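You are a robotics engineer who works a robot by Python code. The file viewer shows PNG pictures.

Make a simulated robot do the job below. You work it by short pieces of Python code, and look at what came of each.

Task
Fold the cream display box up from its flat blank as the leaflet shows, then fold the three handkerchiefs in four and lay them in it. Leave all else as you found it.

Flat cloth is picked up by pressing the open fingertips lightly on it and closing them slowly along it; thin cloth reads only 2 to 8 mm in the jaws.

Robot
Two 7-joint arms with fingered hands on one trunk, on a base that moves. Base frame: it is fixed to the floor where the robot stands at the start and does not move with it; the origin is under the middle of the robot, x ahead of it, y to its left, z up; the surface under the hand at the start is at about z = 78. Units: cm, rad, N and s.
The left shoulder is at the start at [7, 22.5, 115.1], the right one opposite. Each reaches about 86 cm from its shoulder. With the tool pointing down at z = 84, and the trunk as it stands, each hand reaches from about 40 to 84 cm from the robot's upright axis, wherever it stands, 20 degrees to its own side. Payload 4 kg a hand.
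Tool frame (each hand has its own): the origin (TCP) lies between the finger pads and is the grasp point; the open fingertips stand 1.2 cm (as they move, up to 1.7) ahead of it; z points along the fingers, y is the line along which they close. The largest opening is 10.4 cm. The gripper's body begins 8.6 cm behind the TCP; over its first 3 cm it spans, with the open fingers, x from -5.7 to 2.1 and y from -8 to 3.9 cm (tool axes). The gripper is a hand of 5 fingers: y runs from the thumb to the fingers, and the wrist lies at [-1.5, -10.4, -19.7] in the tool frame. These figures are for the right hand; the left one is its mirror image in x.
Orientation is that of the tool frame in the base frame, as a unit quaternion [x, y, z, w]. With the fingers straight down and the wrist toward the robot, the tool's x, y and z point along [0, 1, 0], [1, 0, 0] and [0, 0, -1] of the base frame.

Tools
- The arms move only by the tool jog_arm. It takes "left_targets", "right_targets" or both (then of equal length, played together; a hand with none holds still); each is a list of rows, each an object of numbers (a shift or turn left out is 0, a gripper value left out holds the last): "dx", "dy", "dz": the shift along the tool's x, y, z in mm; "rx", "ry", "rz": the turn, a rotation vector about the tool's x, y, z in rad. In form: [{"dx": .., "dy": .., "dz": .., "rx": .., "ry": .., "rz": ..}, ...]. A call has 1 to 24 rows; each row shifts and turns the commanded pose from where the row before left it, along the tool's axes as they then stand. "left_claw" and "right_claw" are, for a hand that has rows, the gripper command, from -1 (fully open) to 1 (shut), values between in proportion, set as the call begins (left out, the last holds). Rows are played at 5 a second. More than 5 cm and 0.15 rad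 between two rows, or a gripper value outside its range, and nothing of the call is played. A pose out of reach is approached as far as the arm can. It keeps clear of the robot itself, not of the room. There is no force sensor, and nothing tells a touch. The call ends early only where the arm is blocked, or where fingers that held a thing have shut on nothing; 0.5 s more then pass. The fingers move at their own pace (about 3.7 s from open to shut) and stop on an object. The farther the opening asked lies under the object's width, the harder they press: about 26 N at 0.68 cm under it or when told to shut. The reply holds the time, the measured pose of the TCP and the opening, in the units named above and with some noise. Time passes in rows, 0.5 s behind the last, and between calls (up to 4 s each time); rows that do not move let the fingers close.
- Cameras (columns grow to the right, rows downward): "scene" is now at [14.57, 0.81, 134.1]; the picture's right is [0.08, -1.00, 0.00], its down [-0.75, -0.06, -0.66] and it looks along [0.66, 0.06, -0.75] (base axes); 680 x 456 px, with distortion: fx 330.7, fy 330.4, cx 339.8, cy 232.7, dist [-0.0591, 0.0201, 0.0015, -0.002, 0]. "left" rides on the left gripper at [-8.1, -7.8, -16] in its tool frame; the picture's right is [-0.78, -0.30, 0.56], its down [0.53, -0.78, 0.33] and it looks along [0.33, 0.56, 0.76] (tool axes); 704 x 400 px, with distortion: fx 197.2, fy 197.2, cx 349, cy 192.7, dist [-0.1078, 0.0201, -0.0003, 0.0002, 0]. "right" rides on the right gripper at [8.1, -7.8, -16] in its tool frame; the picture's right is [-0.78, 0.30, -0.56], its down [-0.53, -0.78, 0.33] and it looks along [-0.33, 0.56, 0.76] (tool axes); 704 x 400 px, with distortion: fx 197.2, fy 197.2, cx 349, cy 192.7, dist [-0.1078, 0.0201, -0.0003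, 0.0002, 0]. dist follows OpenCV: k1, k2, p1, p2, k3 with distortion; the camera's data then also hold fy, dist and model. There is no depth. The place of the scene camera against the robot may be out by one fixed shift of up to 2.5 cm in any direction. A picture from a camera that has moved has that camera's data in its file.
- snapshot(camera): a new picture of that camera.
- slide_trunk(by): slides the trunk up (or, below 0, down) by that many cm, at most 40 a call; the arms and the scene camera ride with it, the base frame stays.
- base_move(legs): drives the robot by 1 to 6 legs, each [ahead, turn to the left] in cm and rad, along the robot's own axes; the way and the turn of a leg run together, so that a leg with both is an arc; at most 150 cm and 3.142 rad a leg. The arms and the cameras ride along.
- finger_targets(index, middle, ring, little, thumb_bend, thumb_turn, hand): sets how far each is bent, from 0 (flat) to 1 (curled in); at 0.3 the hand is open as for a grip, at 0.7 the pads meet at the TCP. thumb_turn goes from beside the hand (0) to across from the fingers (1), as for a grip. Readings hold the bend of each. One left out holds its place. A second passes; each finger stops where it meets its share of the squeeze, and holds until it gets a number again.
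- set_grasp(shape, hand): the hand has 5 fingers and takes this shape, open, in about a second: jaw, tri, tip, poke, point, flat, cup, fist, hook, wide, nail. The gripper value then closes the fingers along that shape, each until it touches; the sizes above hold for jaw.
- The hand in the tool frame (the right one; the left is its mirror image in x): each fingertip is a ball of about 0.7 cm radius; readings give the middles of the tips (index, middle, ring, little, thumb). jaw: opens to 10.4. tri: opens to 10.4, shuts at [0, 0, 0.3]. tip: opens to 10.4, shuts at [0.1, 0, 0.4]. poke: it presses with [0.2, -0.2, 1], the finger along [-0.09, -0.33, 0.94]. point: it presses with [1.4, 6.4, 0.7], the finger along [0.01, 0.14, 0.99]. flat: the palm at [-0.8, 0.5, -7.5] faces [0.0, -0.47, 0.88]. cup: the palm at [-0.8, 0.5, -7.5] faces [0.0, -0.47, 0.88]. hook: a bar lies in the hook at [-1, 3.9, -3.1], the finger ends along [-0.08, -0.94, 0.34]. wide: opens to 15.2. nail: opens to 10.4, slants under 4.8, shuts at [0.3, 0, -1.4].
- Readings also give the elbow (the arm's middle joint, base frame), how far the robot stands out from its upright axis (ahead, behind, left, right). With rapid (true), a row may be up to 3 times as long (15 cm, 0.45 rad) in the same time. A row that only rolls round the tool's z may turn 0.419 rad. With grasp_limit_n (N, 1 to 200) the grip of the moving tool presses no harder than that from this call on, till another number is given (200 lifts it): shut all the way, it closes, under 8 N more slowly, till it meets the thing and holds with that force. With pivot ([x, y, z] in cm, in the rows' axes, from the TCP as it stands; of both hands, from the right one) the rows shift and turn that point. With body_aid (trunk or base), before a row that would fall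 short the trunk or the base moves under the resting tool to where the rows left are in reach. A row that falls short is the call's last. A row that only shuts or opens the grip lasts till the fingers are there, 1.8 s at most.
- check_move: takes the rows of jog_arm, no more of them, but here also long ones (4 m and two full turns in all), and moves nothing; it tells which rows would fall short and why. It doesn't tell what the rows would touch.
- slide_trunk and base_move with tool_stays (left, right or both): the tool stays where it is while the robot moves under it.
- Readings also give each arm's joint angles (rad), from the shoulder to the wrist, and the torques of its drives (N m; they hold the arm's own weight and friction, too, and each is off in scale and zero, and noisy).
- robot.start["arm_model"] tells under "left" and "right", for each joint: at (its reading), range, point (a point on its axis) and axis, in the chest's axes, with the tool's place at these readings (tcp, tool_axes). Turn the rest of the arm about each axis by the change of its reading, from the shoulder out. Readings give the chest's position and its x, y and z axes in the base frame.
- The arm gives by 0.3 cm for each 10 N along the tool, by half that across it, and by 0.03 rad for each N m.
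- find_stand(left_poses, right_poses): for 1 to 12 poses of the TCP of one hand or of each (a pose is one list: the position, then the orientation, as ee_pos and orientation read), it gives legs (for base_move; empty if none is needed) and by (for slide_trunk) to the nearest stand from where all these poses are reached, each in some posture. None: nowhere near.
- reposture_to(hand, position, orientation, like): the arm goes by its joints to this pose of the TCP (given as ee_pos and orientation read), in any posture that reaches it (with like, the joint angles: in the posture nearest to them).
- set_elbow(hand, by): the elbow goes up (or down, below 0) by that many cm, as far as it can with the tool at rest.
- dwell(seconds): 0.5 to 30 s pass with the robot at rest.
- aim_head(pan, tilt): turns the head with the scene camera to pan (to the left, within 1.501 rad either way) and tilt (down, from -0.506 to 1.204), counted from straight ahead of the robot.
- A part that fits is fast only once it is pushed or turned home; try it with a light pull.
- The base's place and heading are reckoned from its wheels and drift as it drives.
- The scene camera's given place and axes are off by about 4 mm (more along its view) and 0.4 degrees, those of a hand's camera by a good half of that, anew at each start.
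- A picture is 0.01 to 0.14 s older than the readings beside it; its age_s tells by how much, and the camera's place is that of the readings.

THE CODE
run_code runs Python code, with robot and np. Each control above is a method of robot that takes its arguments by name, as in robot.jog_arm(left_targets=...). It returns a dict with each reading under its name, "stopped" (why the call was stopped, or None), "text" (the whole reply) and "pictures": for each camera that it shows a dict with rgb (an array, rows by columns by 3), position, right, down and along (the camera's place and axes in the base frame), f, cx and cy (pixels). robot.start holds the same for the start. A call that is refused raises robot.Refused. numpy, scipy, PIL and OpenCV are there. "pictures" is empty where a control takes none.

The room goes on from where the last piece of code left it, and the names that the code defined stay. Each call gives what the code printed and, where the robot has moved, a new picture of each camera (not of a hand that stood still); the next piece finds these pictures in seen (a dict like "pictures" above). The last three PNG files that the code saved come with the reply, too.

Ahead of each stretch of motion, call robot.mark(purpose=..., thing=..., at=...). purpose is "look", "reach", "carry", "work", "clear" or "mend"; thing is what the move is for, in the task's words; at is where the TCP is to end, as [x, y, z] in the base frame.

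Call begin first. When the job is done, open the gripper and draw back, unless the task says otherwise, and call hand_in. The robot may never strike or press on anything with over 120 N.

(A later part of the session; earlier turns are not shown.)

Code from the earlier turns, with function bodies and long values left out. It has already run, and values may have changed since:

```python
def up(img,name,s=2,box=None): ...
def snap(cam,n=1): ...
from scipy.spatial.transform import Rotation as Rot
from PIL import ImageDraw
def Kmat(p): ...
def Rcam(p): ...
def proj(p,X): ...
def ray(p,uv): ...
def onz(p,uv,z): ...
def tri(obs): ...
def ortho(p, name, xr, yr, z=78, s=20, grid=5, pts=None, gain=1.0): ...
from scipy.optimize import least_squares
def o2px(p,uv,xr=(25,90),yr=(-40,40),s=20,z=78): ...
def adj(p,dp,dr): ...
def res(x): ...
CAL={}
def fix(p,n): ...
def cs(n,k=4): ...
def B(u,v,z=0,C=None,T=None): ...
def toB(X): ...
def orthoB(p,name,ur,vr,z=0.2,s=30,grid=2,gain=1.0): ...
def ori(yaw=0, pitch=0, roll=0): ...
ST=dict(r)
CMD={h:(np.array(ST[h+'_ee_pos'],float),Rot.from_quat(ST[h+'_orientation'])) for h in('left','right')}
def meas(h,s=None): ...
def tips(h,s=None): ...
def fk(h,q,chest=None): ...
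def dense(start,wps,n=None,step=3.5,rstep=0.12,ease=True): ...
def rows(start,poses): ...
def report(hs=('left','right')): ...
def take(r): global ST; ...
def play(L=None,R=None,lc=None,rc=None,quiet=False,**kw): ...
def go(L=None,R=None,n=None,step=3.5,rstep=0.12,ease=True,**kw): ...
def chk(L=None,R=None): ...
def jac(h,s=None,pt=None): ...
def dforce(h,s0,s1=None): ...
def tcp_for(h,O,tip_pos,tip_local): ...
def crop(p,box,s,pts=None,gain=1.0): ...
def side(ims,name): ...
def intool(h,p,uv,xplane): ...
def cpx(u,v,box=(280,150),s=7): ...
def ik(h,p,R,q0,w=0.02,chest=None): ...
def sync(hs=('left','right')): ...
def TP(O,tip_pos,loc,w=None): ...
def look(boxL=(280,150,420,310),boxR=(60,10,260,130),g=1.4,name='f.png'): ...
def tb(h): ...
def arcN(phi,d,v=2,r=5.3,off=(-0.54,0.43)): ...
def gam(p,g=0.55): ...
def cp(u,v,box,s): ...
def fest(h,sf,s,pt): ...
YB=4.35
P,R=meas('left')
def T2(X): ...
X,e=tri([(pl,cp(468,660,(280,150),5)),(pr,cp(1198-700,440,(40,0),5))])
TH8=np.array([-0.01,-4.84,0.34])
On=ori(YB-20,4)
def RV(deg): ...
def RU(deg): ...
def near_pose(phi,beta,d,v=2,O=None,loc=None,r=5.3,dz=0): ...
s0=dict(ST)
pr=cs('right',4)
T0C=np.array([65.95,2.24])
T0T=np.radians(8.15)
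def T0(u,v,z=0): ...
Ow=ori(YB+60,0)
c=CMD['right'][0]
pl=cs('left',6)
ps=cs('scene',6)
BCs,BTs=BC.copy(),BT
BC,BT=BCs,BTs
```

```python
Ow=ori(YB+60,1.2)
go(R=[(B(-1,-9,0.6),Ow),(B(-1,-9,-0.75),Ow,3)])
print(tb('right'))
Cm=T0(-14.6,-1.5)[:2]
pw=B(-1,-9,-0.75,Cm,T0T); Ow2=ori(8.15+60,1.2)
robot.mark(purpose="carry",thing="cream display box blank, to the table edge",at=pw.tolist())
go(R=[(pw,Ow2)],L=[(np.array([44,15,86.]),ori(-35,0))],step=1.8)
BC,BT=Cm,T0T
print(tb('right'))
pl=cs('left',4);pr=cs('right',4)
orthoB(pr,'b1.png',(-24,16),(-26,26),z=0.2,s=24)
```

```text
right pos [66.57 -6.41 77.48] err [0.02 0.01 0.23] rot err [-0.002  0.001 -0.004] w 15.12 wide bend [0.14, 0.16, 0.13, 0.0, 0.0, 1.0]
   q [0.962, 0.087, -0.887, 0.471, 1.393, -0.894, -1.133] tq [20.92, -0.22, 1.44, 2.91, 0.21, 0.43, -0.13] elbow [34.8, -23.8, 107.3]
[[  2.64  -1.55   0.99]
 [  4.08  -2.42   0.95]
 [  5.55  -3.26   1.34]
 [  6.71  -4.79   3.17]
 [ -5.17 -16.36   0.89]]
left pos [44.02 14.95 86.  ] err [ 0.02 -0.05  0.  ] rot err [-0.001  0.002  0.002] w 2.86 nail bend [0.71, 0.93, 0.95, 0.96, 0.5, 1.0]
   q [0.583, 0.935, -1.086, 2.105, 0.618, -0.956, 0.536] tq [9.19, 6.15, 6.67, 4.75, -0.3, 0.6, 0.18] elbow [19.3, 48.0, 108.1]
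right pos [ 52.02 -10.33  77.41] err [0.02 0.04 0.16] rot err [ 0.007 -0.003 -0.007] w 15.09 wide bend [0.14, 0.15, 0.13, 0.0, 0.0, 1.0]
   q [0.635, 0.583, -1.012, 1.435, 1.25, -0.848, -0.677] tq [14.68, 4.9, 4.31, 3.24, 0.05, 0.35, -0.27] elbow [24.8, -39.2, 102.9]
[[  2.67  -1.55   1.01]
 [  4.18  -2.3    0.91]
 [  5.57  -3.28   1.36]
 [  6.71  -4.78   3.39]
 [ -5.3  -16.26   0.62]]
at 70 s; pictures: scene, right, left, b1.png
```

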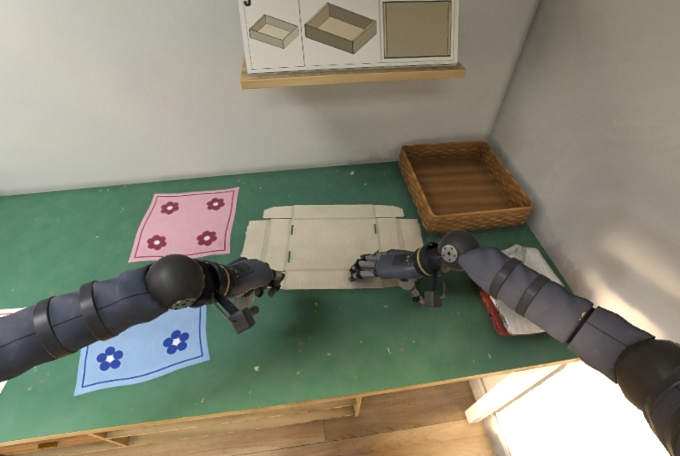

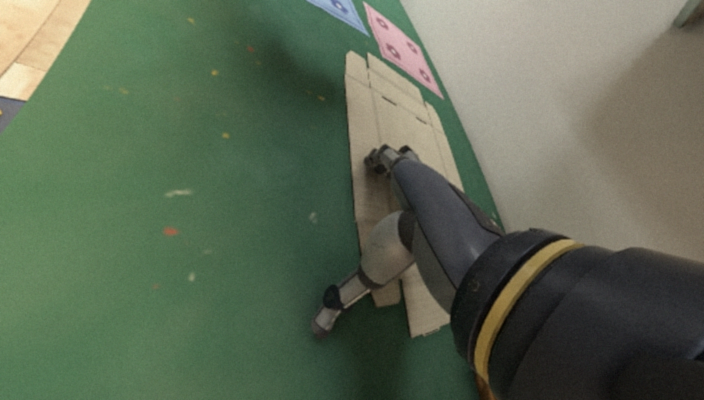

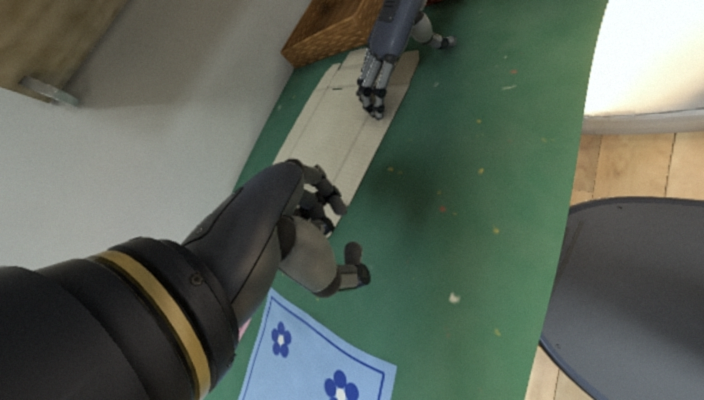

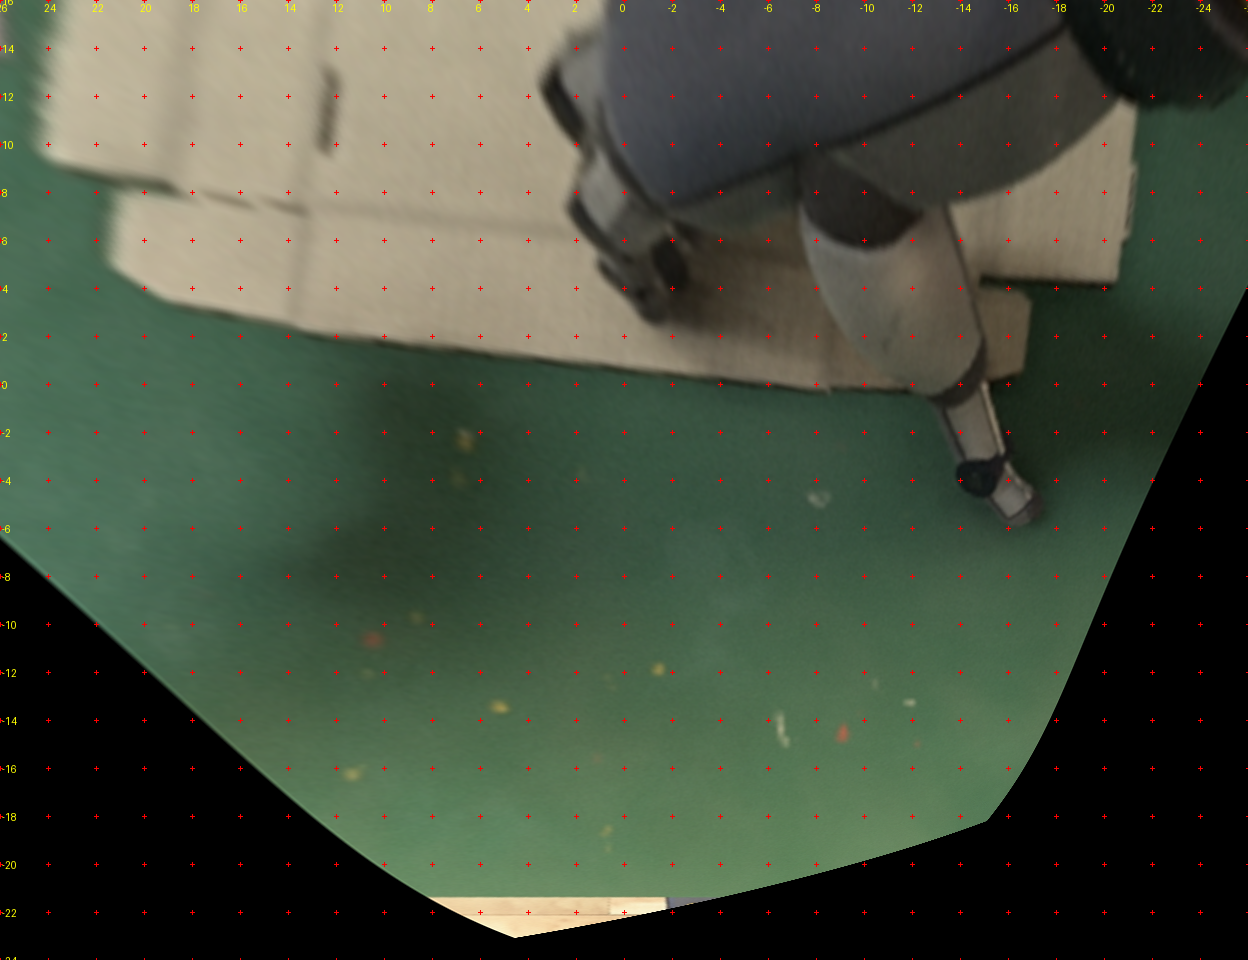

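```python
robot.mark(purpose="mend",thing="cream display box blank, hook its far edge",at=[76,1,80])
c=CMD['right'][0]
go(R=[(c+[0.5,0.3,3],Ow2),(np.array([60,-7,85.]),ori(25,10))])
take(robot.set_grasp(shape='hook',hand='right'))
print(ST['right_fingertips'],ST['right_bend'],ST['right_width'])
half=[(8.5,11.25),(13.75,11.25)]
quad=[(13.75,0),(13.75,11.25),(13.5,11.25),(13.2,16.8),(12.0,19.2),(8.7,19.2),(8.7,16.85),(8.2,16.85),(7.9,22.6),(0,22.6)]
outl=quad+[(-a,b) for a,b in quad[::-1]]; outl=np.array(outl+[(a,-b) for a,b in outl[::-1]])
def edge_pts(poly,step=0.7):
    P=[];N=[]
    for a,b in zip(poly[:-1],poly[1:]):
        L=np.linalg.norm(b-a)
        if L<1.5: continue
        n=np.array([(b-a)[1],-(b-a)[0]])/L
        for t in np.arange(0.5,L-0.4,step): P.append(a+(b-a)*t/L);N.append(n)
    return np.array(P),np.array(N)
from scipy.ndimage import map_coordinates
def fit_flat(ps,C,T,poly=outl,z=0.25,rng=(2.5,1.0,0.5)):
    EP,EN=edge_pts(poly); C=np.array(C,float)
    for R_ in rng:
        A=[];b=[]
        for p in ps:
            im=p['rgb'].astype(float); f=(im[...,0]-im[...,1])/(im[...,1]+15)
            ts=np.linspace(-R_,R_,41)
            for e,n in zip(EP,EN):
                X=np.array([B(*(e+n*t),z,C,T) for t in ts]); uv=proj(p,X)
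                if not np.isfinite(uv).all() or uv.min()<2 or uv[:,0].max()>im.shape[1]-3 or uv[:,1].max()>im.shape[0]-3: continue
                g=map_coordinates(f,[uv[:,1],uv[:,0]],order=1); r_=map_coordinates(im[...,0],[uv[:,1],uv[:,0]],order=1)
                if not(g[0]>0.0 and g[-1]<-0.2 and r_[0]>95): continue
                m=(r_[:4].mean()+r_[-4:].mean())/2; k=np.argmax(r_<m)
                if k==0 or (r_[k+3:]>m).any(): continue
                t=ts[k-1]+(ts[k]-ts[k-1])*(r_[k-1]-m)/(r_[k-1]-r_[k])
                A.append([n[0],n[1],-e[1]*n[0]+e[0]*n[1]]);b.append(t)
        A=np.array(A);b=np.array(b)
        s=least_squares(lambda x:A@x-b,np.zeros(3),loss='soft_l1',f_scale=.1).x
        C=B(s[0],s[1],0,C,T)[:2];T=T+s[2]
    print('fit',C.round(2),round(np.degrees(T),2),'n',len(b),'rms',np.median(abs(A@s-b)).round(3))
    return C,T
ps=cs('scene',4);pr=cs('right',4);pl=cs('left',4)
BC,BT=fit_flat([ps],[66.3,1.8],np.radians(2.5)); BC,BT=fit_flat([pr,pl],BC,BT); YB=np.degrees(BT)
side([crop(gam(pr,.7),(260,100,520,330),4,tips('right')),crop(gam(ps,.7),(330,170,480,290),6,tips('right'))],'f.png')
```

```text
right pos [60.03 -7.04 85.03] err [ 0.03 -0.04  0.03] rot err [ 0.    -0.001  0.003] w 15.12 wide bend [0.14, 0.16, 0.13, 0.0, 0.0, 1.0]
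   q [0.565, 0.41, -0.813, 1.59, 0.394, -0.932, 0.387] tq [17.26, 1.7, 4.32, 5.24, -0.36, 1.0, -0.21] elbow [24.7, -34.3, 99.9]
[[0.86, 3.62, -1.51], [-1.03, 4.03, -0.74], [-2.83, 3.34, -1.52], [-4.81, 2.71, -2.66], [4.66, 4.96, -4.22]] [0.56, 0.48, 0.56, 0.6, 0.76, 0.13] 4.0
fit [66.06  2.03] 1.57 n 103 rms 0.04
fit [66.13  1.94] 1.43 n 143 rms 0.022
at 74 s; pictures: scene, right, f.png
```

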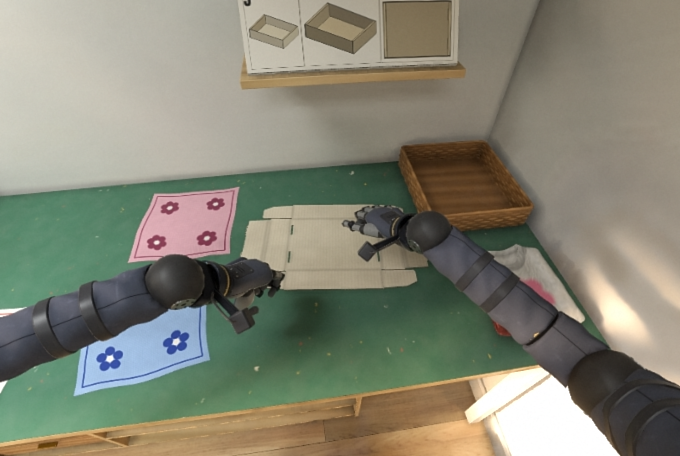

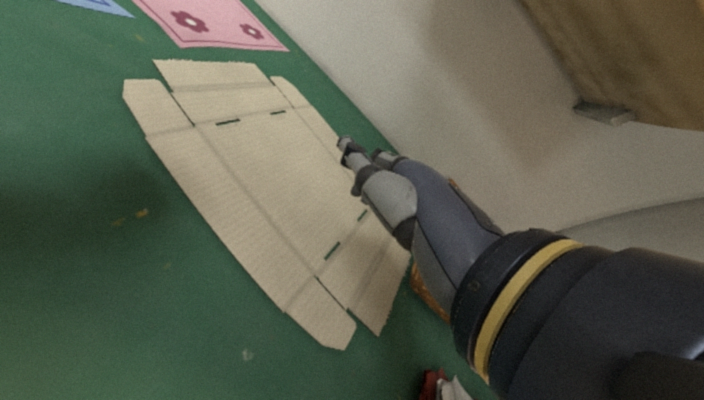

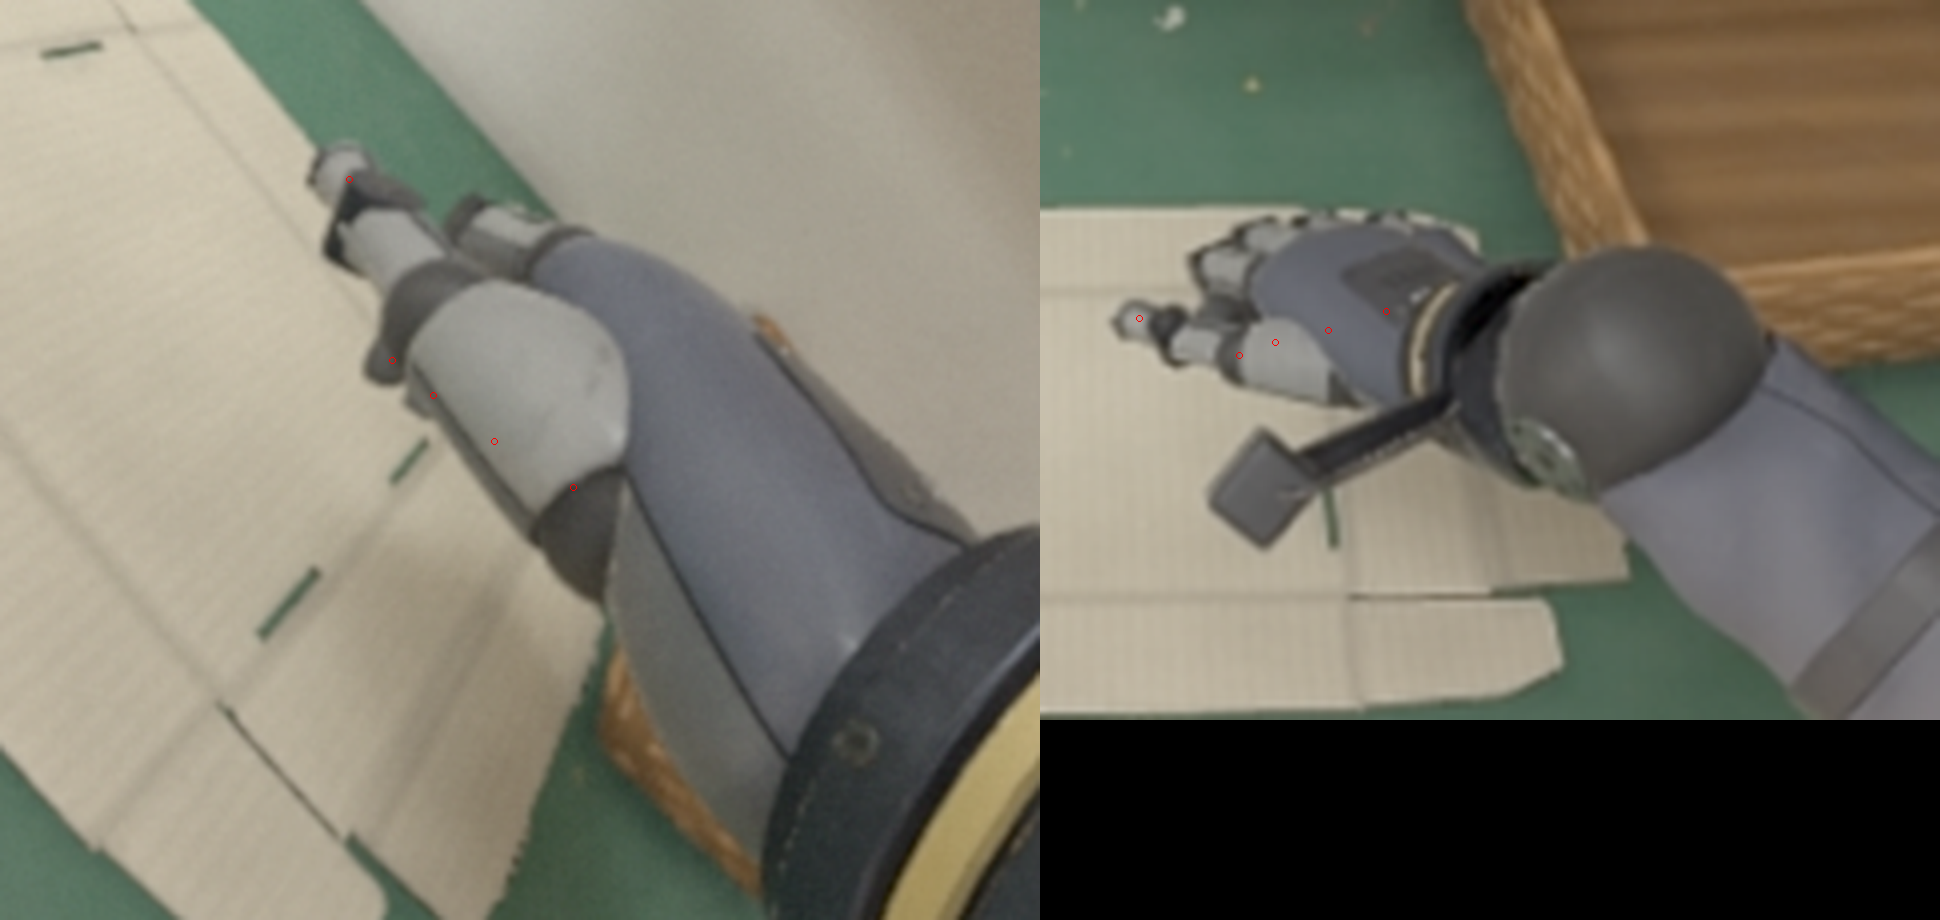

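```python
MH=np.array([-1.03,4.03,-0.74])
qR=np.array(ST['right_joint angles'])
tip=B(14.9,0.6,0.8)
for dz in (0,-5,-10):
  for hd in (0,8.15):
    for yaw,pit in ((10,20),(20,25),(20,35),(30,30)):
        O=ori(yaw,pit); p,_=TP(O,tip,MH); Rz=Rot.from_euler('z',-hd,degrees=True)
        print(dz,hd,yaw,pit,ik('right',Rz.apply(p),Rz*O,qR,chest=np.array([0,0,125.1+dz])))
```

```text
0 0 10 20 (array([ 0.97, -0.28, -0.68,  0.13, -0.61, -0.22,  1.18]), 3.13, array([ 33.6, -12. , 108.5]), array([58.6, -2.2, 93. ]))
0 0 20 25 (array([ 0.94, -0.24, -0.43,  0.13, -0.3 ,  0.01,  0.53]), 2.99, array([ 33.7, -13.7, 107.7]), array([58.8, -5.5, 91.4]))
0 0 20 35 (array([ 0.88, -0.27,  0.15,  0.13, -0.55,  0.23,  0.18]), 3.75, array([ 32.7, -14. , 106.2]), array([56.9, -6.1, 88.4]))
0 0 30 30 (array([ 0.96, -0.16, -1.35,  0.13,  0.33,  0.21,  0.74]), 3.75, array([ 33.8, -15.4, 107. ]), array([58.9, -8.8, 90.1]))
0 8.15 10 20 (array([ 0.98, -0.15, -0.94,  0.13, -0.4 , -0.23,  1.31]), 0.28, array([ 34.5, -16. , 107.9]), array([60.3, -9.8, 91.8]))
0 8.15 20 25 (array([ 0.93, -0.11, -0.5 ,  0.13,  0.19,  0.03,  0.19]), 0.18, array([ 34.2, -17.8, 107. ]), array([ 59.9, -13.4,  90. ]))
0 8.15 20 35 (array([ 0.86, -0.13, -0.04,  0.13, -0.22,  0.26,  0.13]), 1.06, array([ 33.1, -18. , 105.3]), array([ 57.6, -13.8,  86.8]))
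0 8.15 30 30 (array([ 0.94, -0.03, -1.18,  0.13,  0.23,  0.25,  0.75]), 1.05, array([ 34. , -19.8, 106.3]), array([ 59.4, -17.2,  88.6]))
-5 0 10 20 (array([ 1.04, -0.3 , -0.72,  0.13, -0.31, -0.27,  0.94]), 0.81, array([ 34.6, -11.6, 105.6]), array([60.6, -1.4, 92. ]))
-5 0 20 25 (array([ 1.03, -0.23, -0.95,  0.13,  0.42, -0.05,  0.36]), 0.52, array([ 34.8, -13.4, 104.6]), array([60.8, -4.9, 90.1]))
-5 0 20 35 (array([ 0.94, -0.27,  0.  ,  0.13, -0.43,  0.17,  0.23]), 1.03, array([ 33.8, -13.7, 102.8]), array([59. , -5.5, 86.6]))
-5 0 30 30 (array([ 1.04, -0.16, -1.45,  0.13,  0.18,  0.2 ,  1.02]), 1.21, array([ 34.9, -15.3, 103.8]), array([61.1, -8.6, 88.6]))
-5 8.15 10 20 (array([ 0.85,  0.01, -0.76,  0.65, -0.15, -0.52,  0.86]), 0.0, array([ 32.8, -21.3,  99.5]), array([60.5, -9.7, 91.7]))
-5 8.15 20 25 (array([ 0.79,  0.05, -0.67,  0.68,  0.05, -0.31,  0.51]), 0.0, array([ 31.7, -23. ,  98.1]), array([ 60. , -13.4,  89.9]))
-5 8.15 20 35 (array([ 0.7 , -0.07, -0.26,  0.6 , -0.01, -0.04,  0.13]), 0.0, array([ 29.7, -19.7,  96.3]), array([ 58.4, -13.7,  86.1]))
-5 8.15 30 30 (array([ 0.92,  0.17, -1.16,  0.58,  0.51, -0.01,  0.47]), 0.0, array([ 33.6, -26.4, 100.8]), array([ 60.3, -17.2,  88. ]))
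-10 0 10 20 (array([ 0.99, -0.17, -0.85,  0.51, -0.02, -0.53,  0.77]), 0.0, array([ 34.7, -15.6,  98.5]), array([61.3, -1. , 91.7]))
-10 0 20 25 (array([ 0.93, -0.09, -0.8 ,  0.58,  0.2 , -0.35,  0.43]), 0.0, array([ 34.1, -18.1,  96.7]), array([61.3, -4.8, 89.9]))
-10 0 20 35 (array([ 0.82, -0.17, -0.45,  0.55, -0.07, -0.11,  0.3 ]), 0.0, array([ 31.9, -16.1,  94.3]), array([59.8, -5.3, 86.1]))
-10 0 30 30 (array([ 0.94, -0.06, -0.76,  0.49,  1.18, -0.2 , -0.64]), 0.0, array([ 34.4, -19.1,  96.9]), array([62.2, -8.5, 88. ]))
-10 8.15 10 20 (array([ 0.85,  0.07, -0.75,  0.86, -0.05, -0.69,  0.77]), 0.0, array([ 32.8, -23.4,  94.4]), array([60.5, -9.7, 91.7]))
-10 8.15 20 25 (array([ 0.8 ,  0.13, -0.71,  0.9 ,  0.12, -0.49,  0.51]), 0.0, array([ 31.6, -25.5,  93.2]), array([ 60. , -13.4,  89.9]))
-10 8.15 20 35 (array([ 0.68,  0.03, -0.45,  0.87, -0.12, -0.26,  0.45]), 0.0, array([ 29.1, -22.7,  90.5]), array([ 58.4, -13.7,  86.1]))
-10 8.15 30 30 (array([ 0.86,  0.24, -0.92,  0.84,  0.56, -0.23,  0.25]), 0.0, array([ 32.3, -28.8,  94.8]), array([ 60.3, -17.2,  88. ]))
at 74 s; pictures: none, as the robot has not moved
```

```python
def fix(p,n):
    q=dict(p); dp,Rm=CAL[n]; R=Rcam(p)
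    q['position']=np.array(p['position'])+(Rot.from_euler('z',ST['robot x, y, heading'][2]).apply(dp) if n=='scene' else R.T@dp)
    q['right'],q['down'],q['along']=Rm@R
    return q
robot.mark(purpose="reach",thing="far edge of the box blank",at=[76,1,80])
take(robot.base_move(legs=[[0,0.142]])); print(ST['robot x, y, heading'])
take(robot.slide_trunk(by=-4.5)); sync(); report(); print(ST['right_fingertips'])
ps=cs('scene',4);pr=cs('right',4);pl=cs('left',4)
BC,BT=fit_flat([ps],BC,BT); BC,BT=fit_flat([pr,pl],BC,BT); YB=np.degrees(BT)
```

```text
[0.23, 0.14, 0.145]
left pos [41.52 21.07 81.51] err [0. 0. 0.] rot err [0. 0. 0.] w 2.86 nail bend [0.71, 0.93, 0.95, 0.96, 0.5, 1.0]
   q [0.581, 0.934, -1.084, 2.103, 0.62, -0.956, 0.534] tq [9.14, 5.19, 6.09, 4.43, -0.28, 0.78, 0.09] elbow [12.3, 50.2, 103.6]
right pos [60.46  1.56 80.61] err [0. 0. 0.] rot err [0. 0. 0.] w 4.0 hook bend [0.59, 0.52, 0.58, 0.67, 0.76, 0.13]
   q [0.565, 0.41, -0.812, 1.59, 0.396, -0.93, 0.382] tq [16.68, 1.51, 4.54, 4.97, -0.56, 1.06, -0.2] elbow [29.3, -30.5, 95.4]
[[0.81, 3.38, -1.65], [-0.98, 3.72, -1.03], [-2.8, 3.07, -1.51], [-4.68, 2.18, -3.13], [4.89, 4.83, -4.23]]
fit [66.06  1.97] 1.47 n 126 rms 0.04
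fit [66.08  2.07] 1.49 n 112 rms 0.038
at 77 s; pictures: scene, right, left
```

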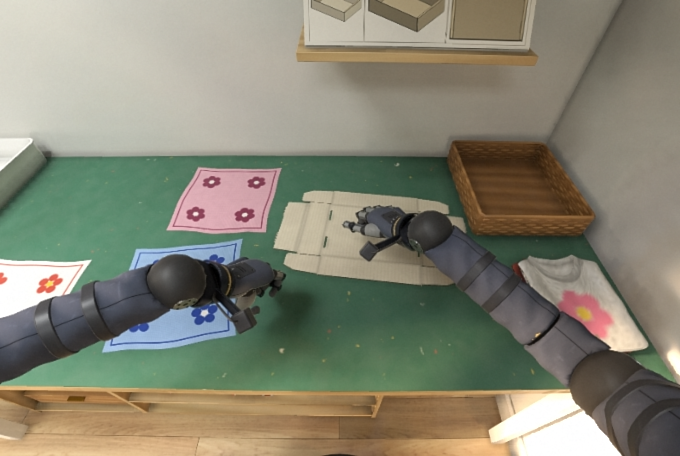

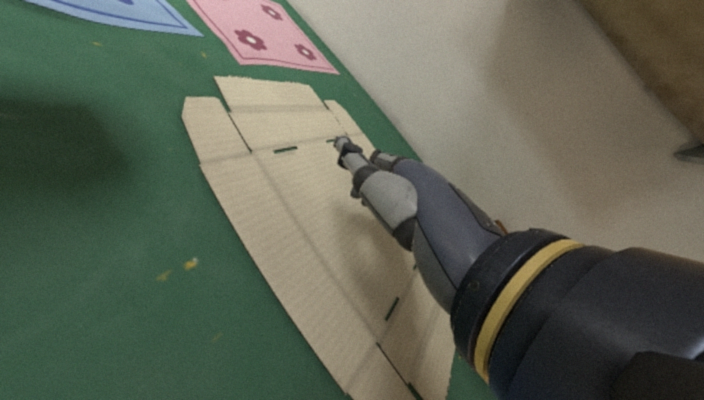

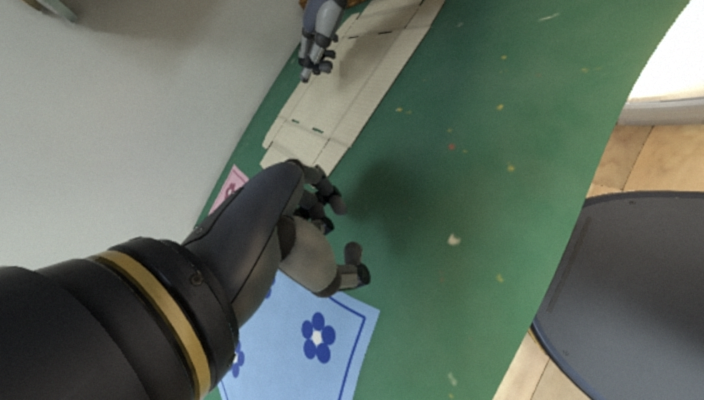

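```python
def simpush(C,T,v,path,mu=0.3,rho=13.7):
    C=np.array(C,float); 
    for dp in path:
        n=max(1,int(np.linalg.norm(dp)/0.2))
        for _ in range(n):
            Rm=np.array([[np.cos(T),-np.sin(T)],[np.sin(T),np.cos(T)]]); w=Rm.T@(dp/n); r=np.array([13.75,v]); rp=np.array([-r[1],r[0]])
            M=np.eye(2)+np.outer(rp,rp)/rho**2; f=np.linalg.solve(M,w)
            if abs(f[1])>mu*abs(f[0]):
                f=np.array([-1,np.sign(f[1])*mu]); f=f*w[0]/(M@f)[0]; v+=w[1]-(M@f)[1]
            C+=Rm@f; T+=rp@f/rho**2
    return C.round(2),round(np.degrees(T),1),round(v,2)
dirv=lambda a,L:-L*np.array([np.cos(np.radians(a)),np.sin(np.radians(a))])
for mu in (0.1,0.5):
    for v in (1.5,2.0,2.5): print(mu,v,simpush(BC,BT,v,[dirv(5,14)],mu),simpush(BC,BT,v,[dirv(5,14),dirv(14,16)],mu))
print(T0(-29.65,-1.5))
MH=np.array([-0.98,3.72,-1.03]); Ok=ori(12,22,-3)
t0=B(14.9,1.8,0.85)
print(chk(R=[TP(Ok,t0+[0,0,2],MH),TP(Ok,t0,MH)])['text'])
```

```text
0.1 1.5 (array([52.19,  0.42]), np.float64(3.3), 1.5) (array([36.57, -1.87]), np.float64(1.1), np.float64(0.44))
0.1 2.0 (array([52.28,  0.11]), np.float64(4.7), np.float64(1.99)) (array([36.69, -2.88]), np.float64(4.9), np.float64(1.05))
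0.1 2.5 (array([52.39, -0.11]), np.float64(6.1), np.float64(2.37)) (array([36.92, -3.76]), np.float64(8.5), np.float64(1.59))
0.5 1.5 (array([52.19,  0.42]), np.float64(3.3), 1.5) (array([36.55, -2.6 ]), np.float64(-0.2), 1.5)
0.5 2.0 (array([52.28,  0.1 ]), np.float64(4.6), 2.0) (array([36.71, -3.57]), np.float64(3.8), 2.0)
0.5 2.5 (array([52.39, -0.21]), np.float64(6.0), 2.5) (array([37. , -4.5]), np.float64(7.8), 2.5)
[36.81210318 -3.44818679 78.        ]
every row is in reach
right fingertips at the last pose, as now bent (base frame): [[80.0, 5.9, 79.1], [80.9, 4.3, 78.7], [80.4, 2.4, 79.2], [79.4, 0.3, 80.3], [79.5, 10.2, 81.8]]
at 77 s; pictures: scene
```

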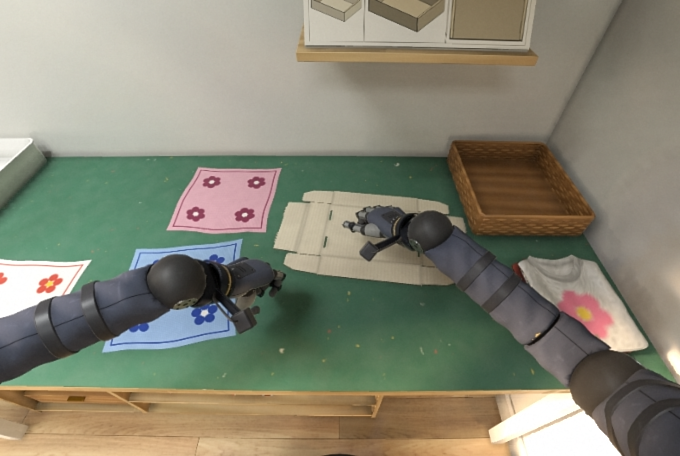

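```python
Ok=ori(8,18,-3)
t0=B(15.3,2.4,0.85)
go(R=[TP(Ok,t0+[-3,0,2.6],MH),TP(Ok,t0+[0,0,1.0],MH,1.5),TP(Ok,t0,MH,3)],L=[(np.array([40,22,85.]),ori(-30,0))])
print(tb('right'))
t1=t0+np.r_[dirv(5,15),0]
robot.mark(purpose="carry",thing="cream display box blank, to the table edge",at=TP(Ok,t1,MH)[0].tolist())
go(R=[TP(Ok,t1,MH)],step=1.8)
ps=cs('scene',4);pr=cs('right',4);pl=cs('left',4)
C_,T_=fit_flat([ps,pr,pl],[52.4,0],np.radians(5.5))
print(tips('right').round(2))
```

```text
left pos [39.97 22.05 84.96] err [-0.03  0.05 -0.04] rot err [0.002 0.001 0.004] w 2.86 nail bend [0.71, 0.93, 0.95, 0.96, 0.5, 1.0]
   q [0.621, 1.026, -1.059, 2.203, 0.73, -0.972, 0.48] tq [9.52, 5.29, 6.36, 4.51, -0.06, 0.6, 0.11] elbow [11.3, 52.0, 106.1]
right pos [78.    5.4  76.65] err [-0.01  0.06 -0.02] rot err [0.003 0.001 0.001] w 4.0 hook bend [0.59, 0.53, 0.58, 0.67, 0.76, 0.13]
   q [1.005, -0.152, -0.895, 0.281, -0.19, -0.466, 1.049] tq [22.97, -2.7, 0.36, 4.69, -0.64, 0.52, -0.14] elbow [36.9, -10.8, 104.4]
[[14.61  4.21  1.22]
 [15.3   2.46  0.82]
 [14.71  0.59  1.16]
 [13.55 -1.36  2.52]
 [14.77  8.46  3.93]]
right pos [63.01  4.09 76.79] err [-0.05  0.06  0.12] rot err [ 0.003 -0.002 -0.   ] w 4.0 hook bend [0.59, 0.52, 0.58, 0.67, 0.76, 0.13]
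   q [0.59, 0.229, -1.0, 1.386, -0.251, -1.044, 1.112] tq [14.74, -0.25, 2.78, 4.3, -0.43, -0.01, -0.23] elbow [29.8, -24.4, 94.3]
fit [52.66 -0.11] 6.09 n 191 rms 0.058
[[65.57  5.35 79.37]
 [66.31  3.61 78.97]
 [65.77  1.73 79.31]
 [64.65 -0.25 80.66]
 [65.62  9.6  82.08]]
at 82 s; pictures: scene, right, left
```

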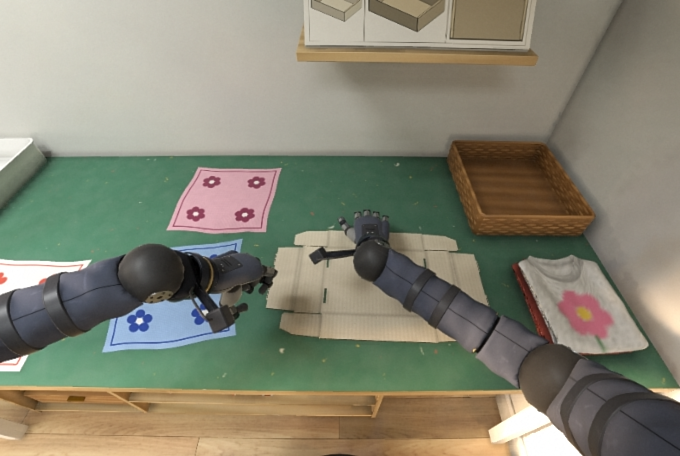

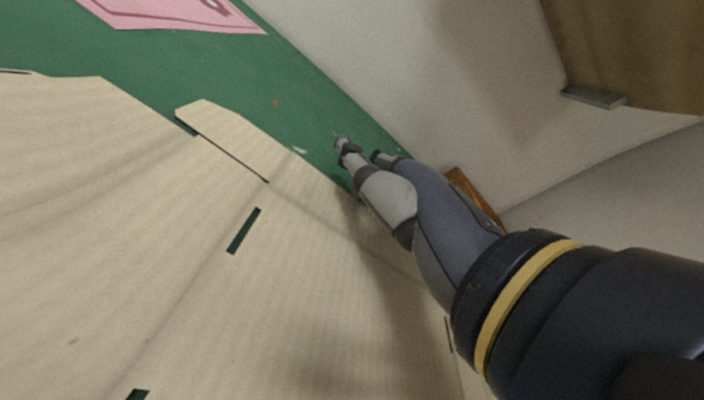

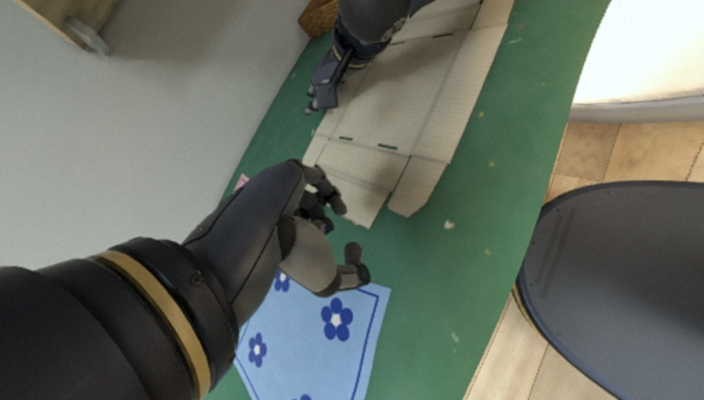

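```python
for a in (11.5,12.5,13.5): print(a,simpush(C_,T_,2.25,[dirv(a,16.2)],0.3))
t2=t1+np.r_[dirv(12.6,16.2),0]
robot.mark(purpose="carry",thing="cream display box blank, to the table edge",at=TP(Ok,t2,MH)[0].tolist())
go(R=[TP(Ok,t2,MH)],L=[(np.array([39,24,85.]),ori(-30,0))],step=1.8)
take(robot.base_move(legs=[[-15,0]],tool_stays='right')); print(ST['robot x, y, heading']); 
print(CMD['right'][0]); sync(); report()
ps=cs('scene',4);pr=cs('right',4);pl=cs('left',4)
C_,T_=fit_flat([ps,pr,pl],[36.9,-3.7],np.radians(8.1))
BC,BT=C_,T_
orthoB(ps,'b1.png',(-20,20),(-34,34),z=0.1,s=20)
print(tb('right'))
```

```text
11.5 (array([37.01, -4.06]), np.float64(9.2), 2.25)
12.5 (array([37.01, -4.15]), np.float64(8.4), 2.25)
13.5 (array([37.01, -4.24]), np.float64(7.6), 2.25)
left pos [38.97 23.97 84.97] err [-0.03 -0.03 -0.03] rot err [ 0.001 -0.002  0.002] w 2.86 nail bend [0.71, 0.93, 0.95, 0.96, 0.5, 1.0]
   q [0.597, 1.105, -1.049, 2.22, 0.761, -0.913, 0.456] tq [8.41, 7.48, 6.3, 3.73, -0.17, 0.77, 0.09] elbow [9.6, 53.1, 107.6]
right pos [47.24  0.58 76.76] err [-0.01  0.08  0.09] rot err [ 0.003 -0.002 -0.   ] w 4.0 hook bend [0.59, 0.52, 0.58, 0.67, 0.76, 0.13]
   q [0.279, 0.415, -1.08, 1.911, -0.461, -1.3, 1.199] tq [8.46, 1.95, 1.41, 4.74, -0.31, 0.11, -0.23] elbow [21.1, -31.5, 91.2]
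[-15.04, -2.03, 0.135]
[47.25298447  0.49803843 76.6734321 ]
left pos [24.42 21.65 84.97] err [0. 0. 0.] rot err [0. 0. 0.] w 2.86 nail bend [0.71, 0.93, 0.95, 0.96, 0.5, 1.0]
   q [0.597, 1.103, -1.049, 2.218, 0.759, -0.913, 0.456] tq [8.84, 7.08, 6.54, 4.02, -0.08, 0.73, 0.1] elbow [-4.8, 50.9, 107.7]
right pos [47.36  0.24 76.63] err [0. 0. 0.] rot err [0. 0. 0.] w 4.0 hook bend [0.59, 0.52, 0.58, 0.67, 0.76, 0.13]
   q [0.56, 0.271, -0.997, 1.447, -0.25, -1.056, 1.112] tq [16.46, -0.37, 3.78, 4.82, -0.75, 0.5, -0.18] elbow [14.2, -28.1, 93.9]
fit [36.79 -3.79] 6.32 n 107 rms 0.032
[[13.64  3.8   1.2 ]
 [14.12  2.01  0.87]
 [13.42  0.18  1.15]
 [12.09 -1.64  2.51]
 [14.19  8.02  3.9 ]]
at 88 s; pictures: scene, right, left, b1.png
```

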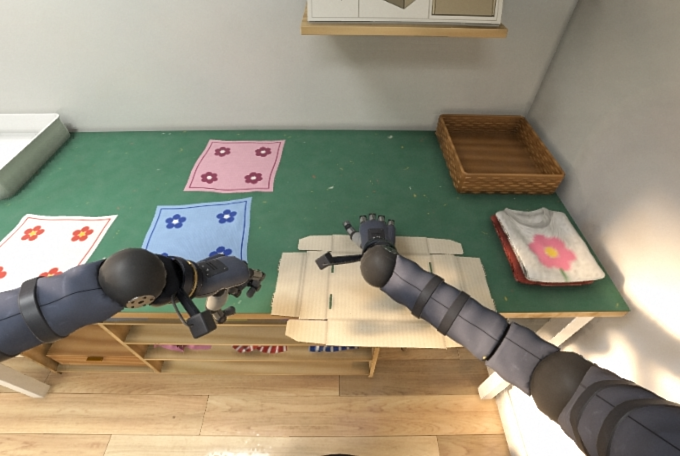

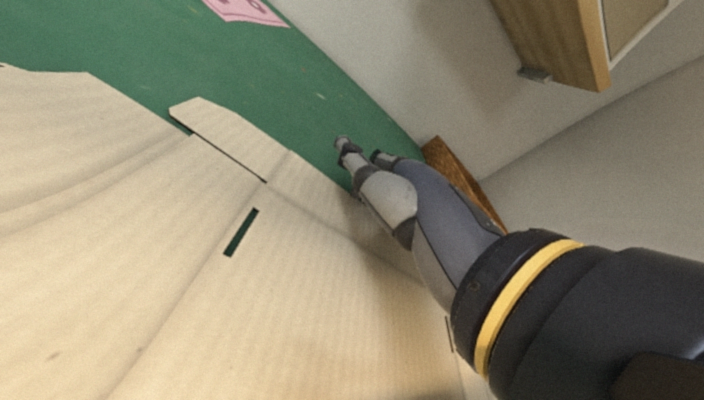

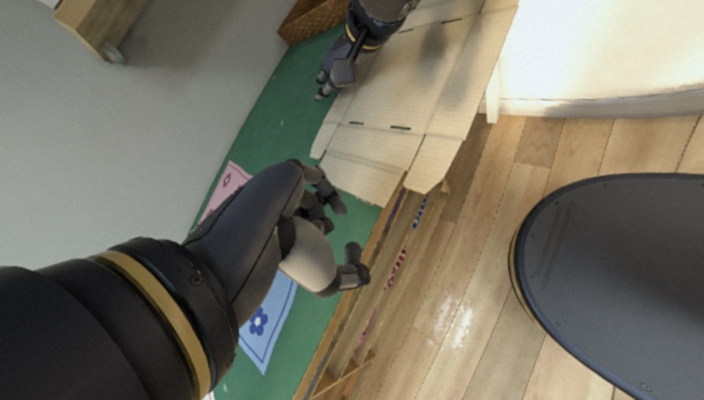

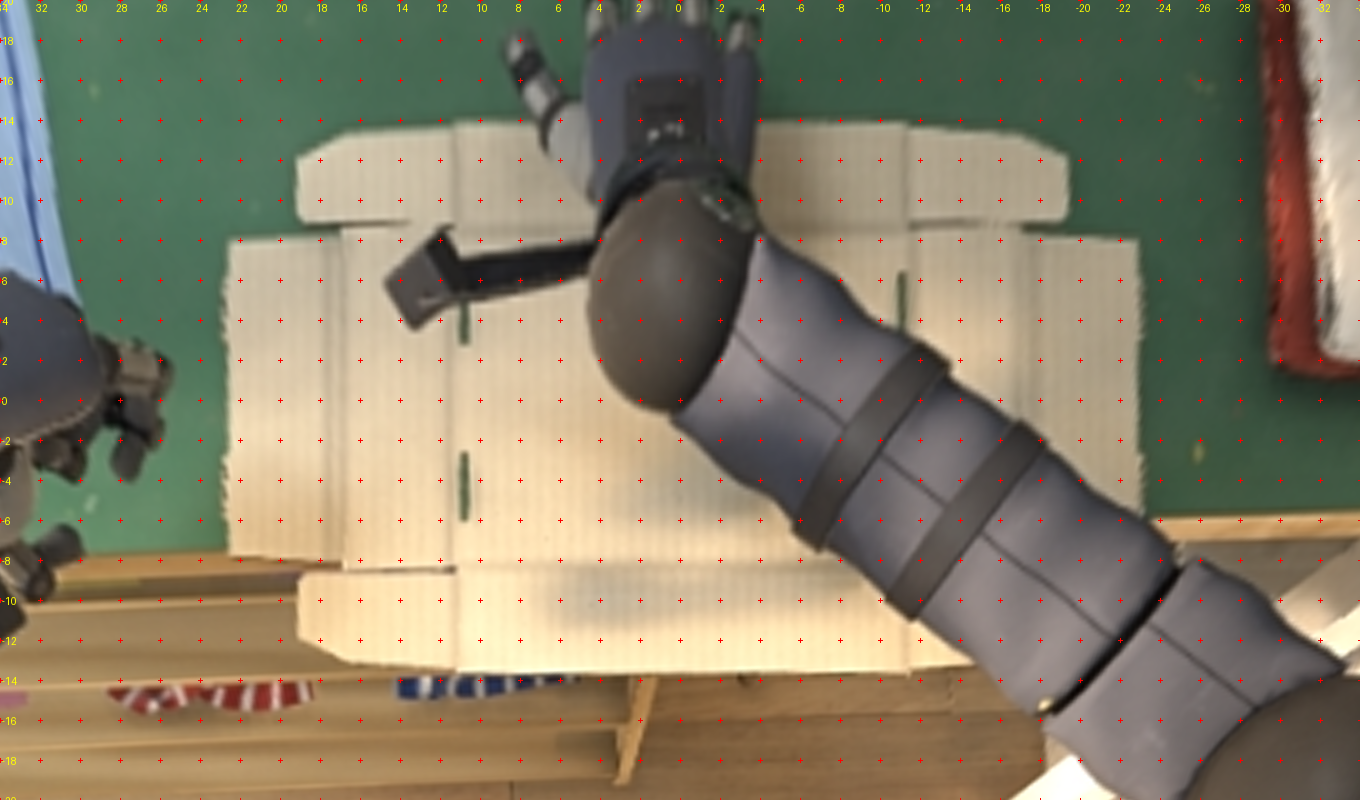

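```python
YB=np.degrees(BT)
IX_L=np.array([-0.28,2.11,-1.42])
Ok=ori(YB+5,10,-2); Ol=ori(YB-70,-6)
pl0=TP(Ol,B(-12,6,1.6),IX_L); pr0=TP(Ok,B(16.0,-6,1.1),MH)
print(chk(L=[pl0,TP(Ol,B(0,7,1),IX_L)],R=[pr0,pr0])['text'])
robot.mark(purpose="reach",thing="long walls of the box",at=pl0[0].tolist())
go(L=[TP(Ol,B(-12,9,4.5),IX_L),pl0+(2,)],R=[TP(Ok,B(15.8,1,1.3),MH),pr0])
robot.mark(purpose="work",thing="box blank, tip its far side up",at=TP(Ol,B(-12,6,0.2),IX_L)[0].tolist())
go(L=[TP(Ol,B(-12,6,0.25),IX_L)],n=5)
print(tb('left')[[0,4]],tb('right'))
```

```text
every row is in reach
left fingertips at the last pose, as now bent (base frame): [[36.1, 3.2, 78.9], [36.0, 5.6, 82.5], [37.4, 6.5, 83.4], [38.4, 7.0, 84.0], [34.1, 7.1, 79.5]]
right fingertips at the last pose, as now bent (base frame): [[52.6, -6.3, 79.5], [53.3, -8.0, 79.2], [53.0, -9.9, 79.6], [52.2, -11.9, 81.0], [52.7, -2.0, 82.2]]
left pos [23.44  2.96 78.39] err [-0.02 -0.03 -0.02] rot err [ 0.004  0.003 -0.   ] w 2.86 nail bend [0.71, 0.93, 0.95, 0.96, 0.5, 1.0]
   q [0.731, 0.527, -1.311, 1.927, 0.819, -1.082, 0.04] tq [11.11, 0.69, 6.2, 5.58, 0.03, 0.75, 0.15] elbow [7.1, 38.7, 99.1]
right pos [49.81 -7.73 77.36] err [ 0.05  0.02 -0.05] rot err [0.002 0.    0.002] w 4.0 hook bend [0.59, 0.52, 0.58, 0.67, 0.76, 0.13]
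   q [0.613, 0.459, -0.915, 1.478, 0.134, -0.974, 0.852] tq [17.87, 2.88, 4.99, 4.61, -0.82, 0.58, -0.2] elbow [15.4, -34.0, 96.6]
left pos [23.46  2.95 77.08] err [-0.   -0.04  0.02] rot err [ 0.003  0.005 -0.   ] w 2.86 nail bend [0.71, 0.93, 0.95, 0.96, 0.5, 1.0]
   q [0.714, 0.522, -1.319, 1.895, 0.806, -1.052, 0.024] tq [10.66, 0.38, 5.84, 5.06, 0.0, 0.67, 0.14] elbow [6.7, 38.5, 98.6]
[[-11.88   6.02   0.19]
 [-13.39  10.04   0.83]] [[15.46 -4.19  1.56]
 [16.04 -5.94  0.98]
 [15.48 -7.82  1.49]
 [14.48 -9.74  2.99]
 [16.09  0.05  4.21]]
at 92 s; pictures: scene, right, left
```

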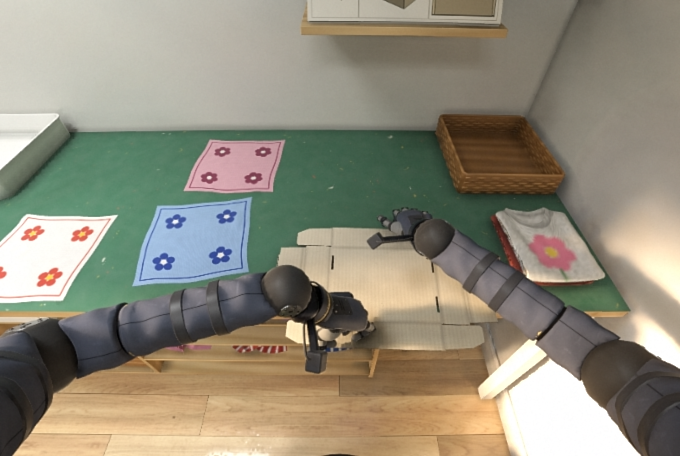

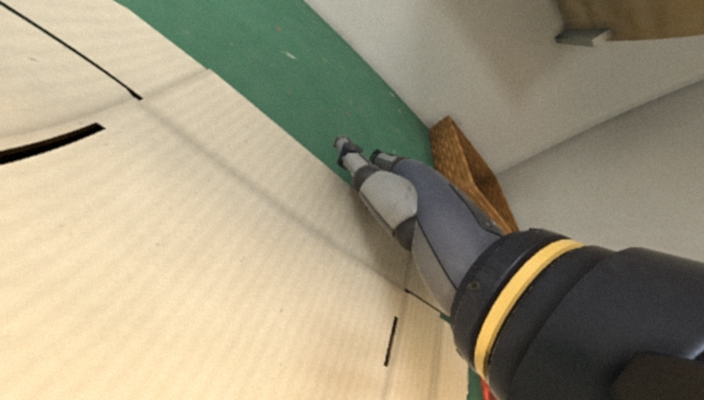

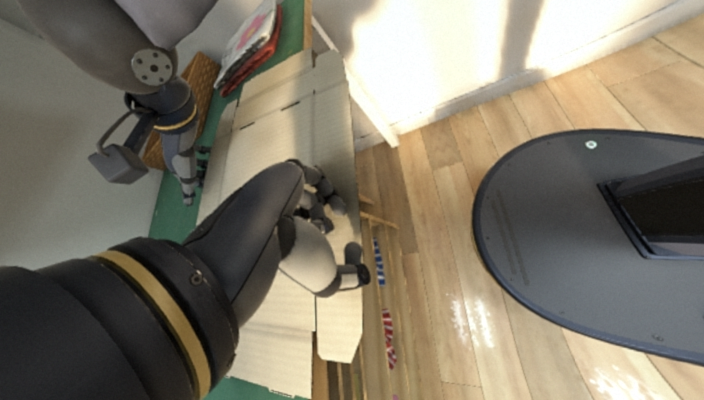

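```python
def box_model(st):
    # st: angles in deg. F,N long walls; eFL,eFR,eNL,eNR ears; L,R outer end; Lb,Rb bridge; Li,Ri inner; tilt
    g=lambda k: np.radians(st.get(k,0)); zt=0.25; polys={}
    polys['floor']=np.array([[8.45,11.5,zt],[8.45,-11.5,zt],[-8.45,-11.5,zt],[-8.45,11.5,zt]])
    for k,su in (('F',1),('N',-1)):
        a=g(k); o=np.array([su*8.45,0,zt]); er=np.array([su*np.cos(a),0,np.sin(a)]); nn=np.array([-su*np.sin(a),0,np.cos(a)]); ev=np.array([0,1.,0])
        polys[k]=np.array([o+11.25*ev,o+11.25*ev+5.3*er,o-11.25*ev+5.3*er,o-11.25*ev])
        for s_,sv in (('L',1),('R',-1)):
            b=g('e'+k+s_); ee=sv*ev*np.cos(b)+nn*np.sin(b); oo=o+sv*11.25*ev
            polys['e'+k+s_]=np.array([oo+r*er+l*ee for r,l in((0.25,0),(0.25,7.95),(3.55,7.95),(4.75,5.55),(5.05,0))])
    for k,sv in (('L',1),('R',-1)):
        o=np.array([0,sv*11.5,zt]); a=0; eu=np.array([1.,0,0])
        for nm,ln,w0,w1 in ((k,5.35,8.5,8.5),(k+'b',0.65,8.2,8.2),(k+'i',5.1,8.2,7.9)):
            a+=g(nm); e=np.array([0,sv*np.cos(a),np.sin(a)]); polys[nm]=np.array([o+w0*eu,o+ln*e+w1*eu,o+ln*e-w1*eu,o-w0*eu]); o=o+ln*e
    for sv in (1,-1):
        for su in (1,-1): polys[f's{sv}{su}']=np.array([[su*2.75,sv*10.9,zt],[su*6.2,sv*10.9,zt]])
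    t=g('tilt'); pv=np.array([st.get('pv',-6.8),0,0]); Rt=Rot.from_euler('y',-t)
    C=st.get('C',BC);T=st.get('T',BT)
    return {k:np.array([B(*q,C,T) for q in Rt.apply(v-pv)+pv]) for k,v in polys.items()}
def overlay(p,st,box=None,s=2.5,g=1.0,pts=None):
    box=box or (0,0,p['rgb'].shape[1],p['rgb'].shape[0])
    im=crop(gam(p,g),box,s,pts); d=ImageDraw.Draw(im)
    if st is not None:
      for k,P in box_model(st).items():
        for a,b in zip(P,np.roll(P,-1,0)):
            uv=proj(p,np.linspace(a,b,12))
            if np.isfinite(uv).all() and abs(uv).max()<1200: d.line([tuple((q+.5-box[:2])*s) for q in uv],fill=(255,0,0) if k[0]!='e' else (0,0,255),width=1)
    return im
ps=cs('scene',4);pr=cs('right',4);pl=cs('left',4)
X,e=tri([(ps,(331,228)),(pr,(208,68))]);print(toB(X).round(2),e)
side([overlay(ps,dict(tilt=8),(260,190,520,370),3.5),overlay(pl,dict(tilt=8),(120,20,400,400),2.5)],'f.png')
```

```text
[13.43 11.44  2.96] [array([ 0.1, -0.5]), array([-1.5,  0.9])]
at 92 s; pictures: f.png
```

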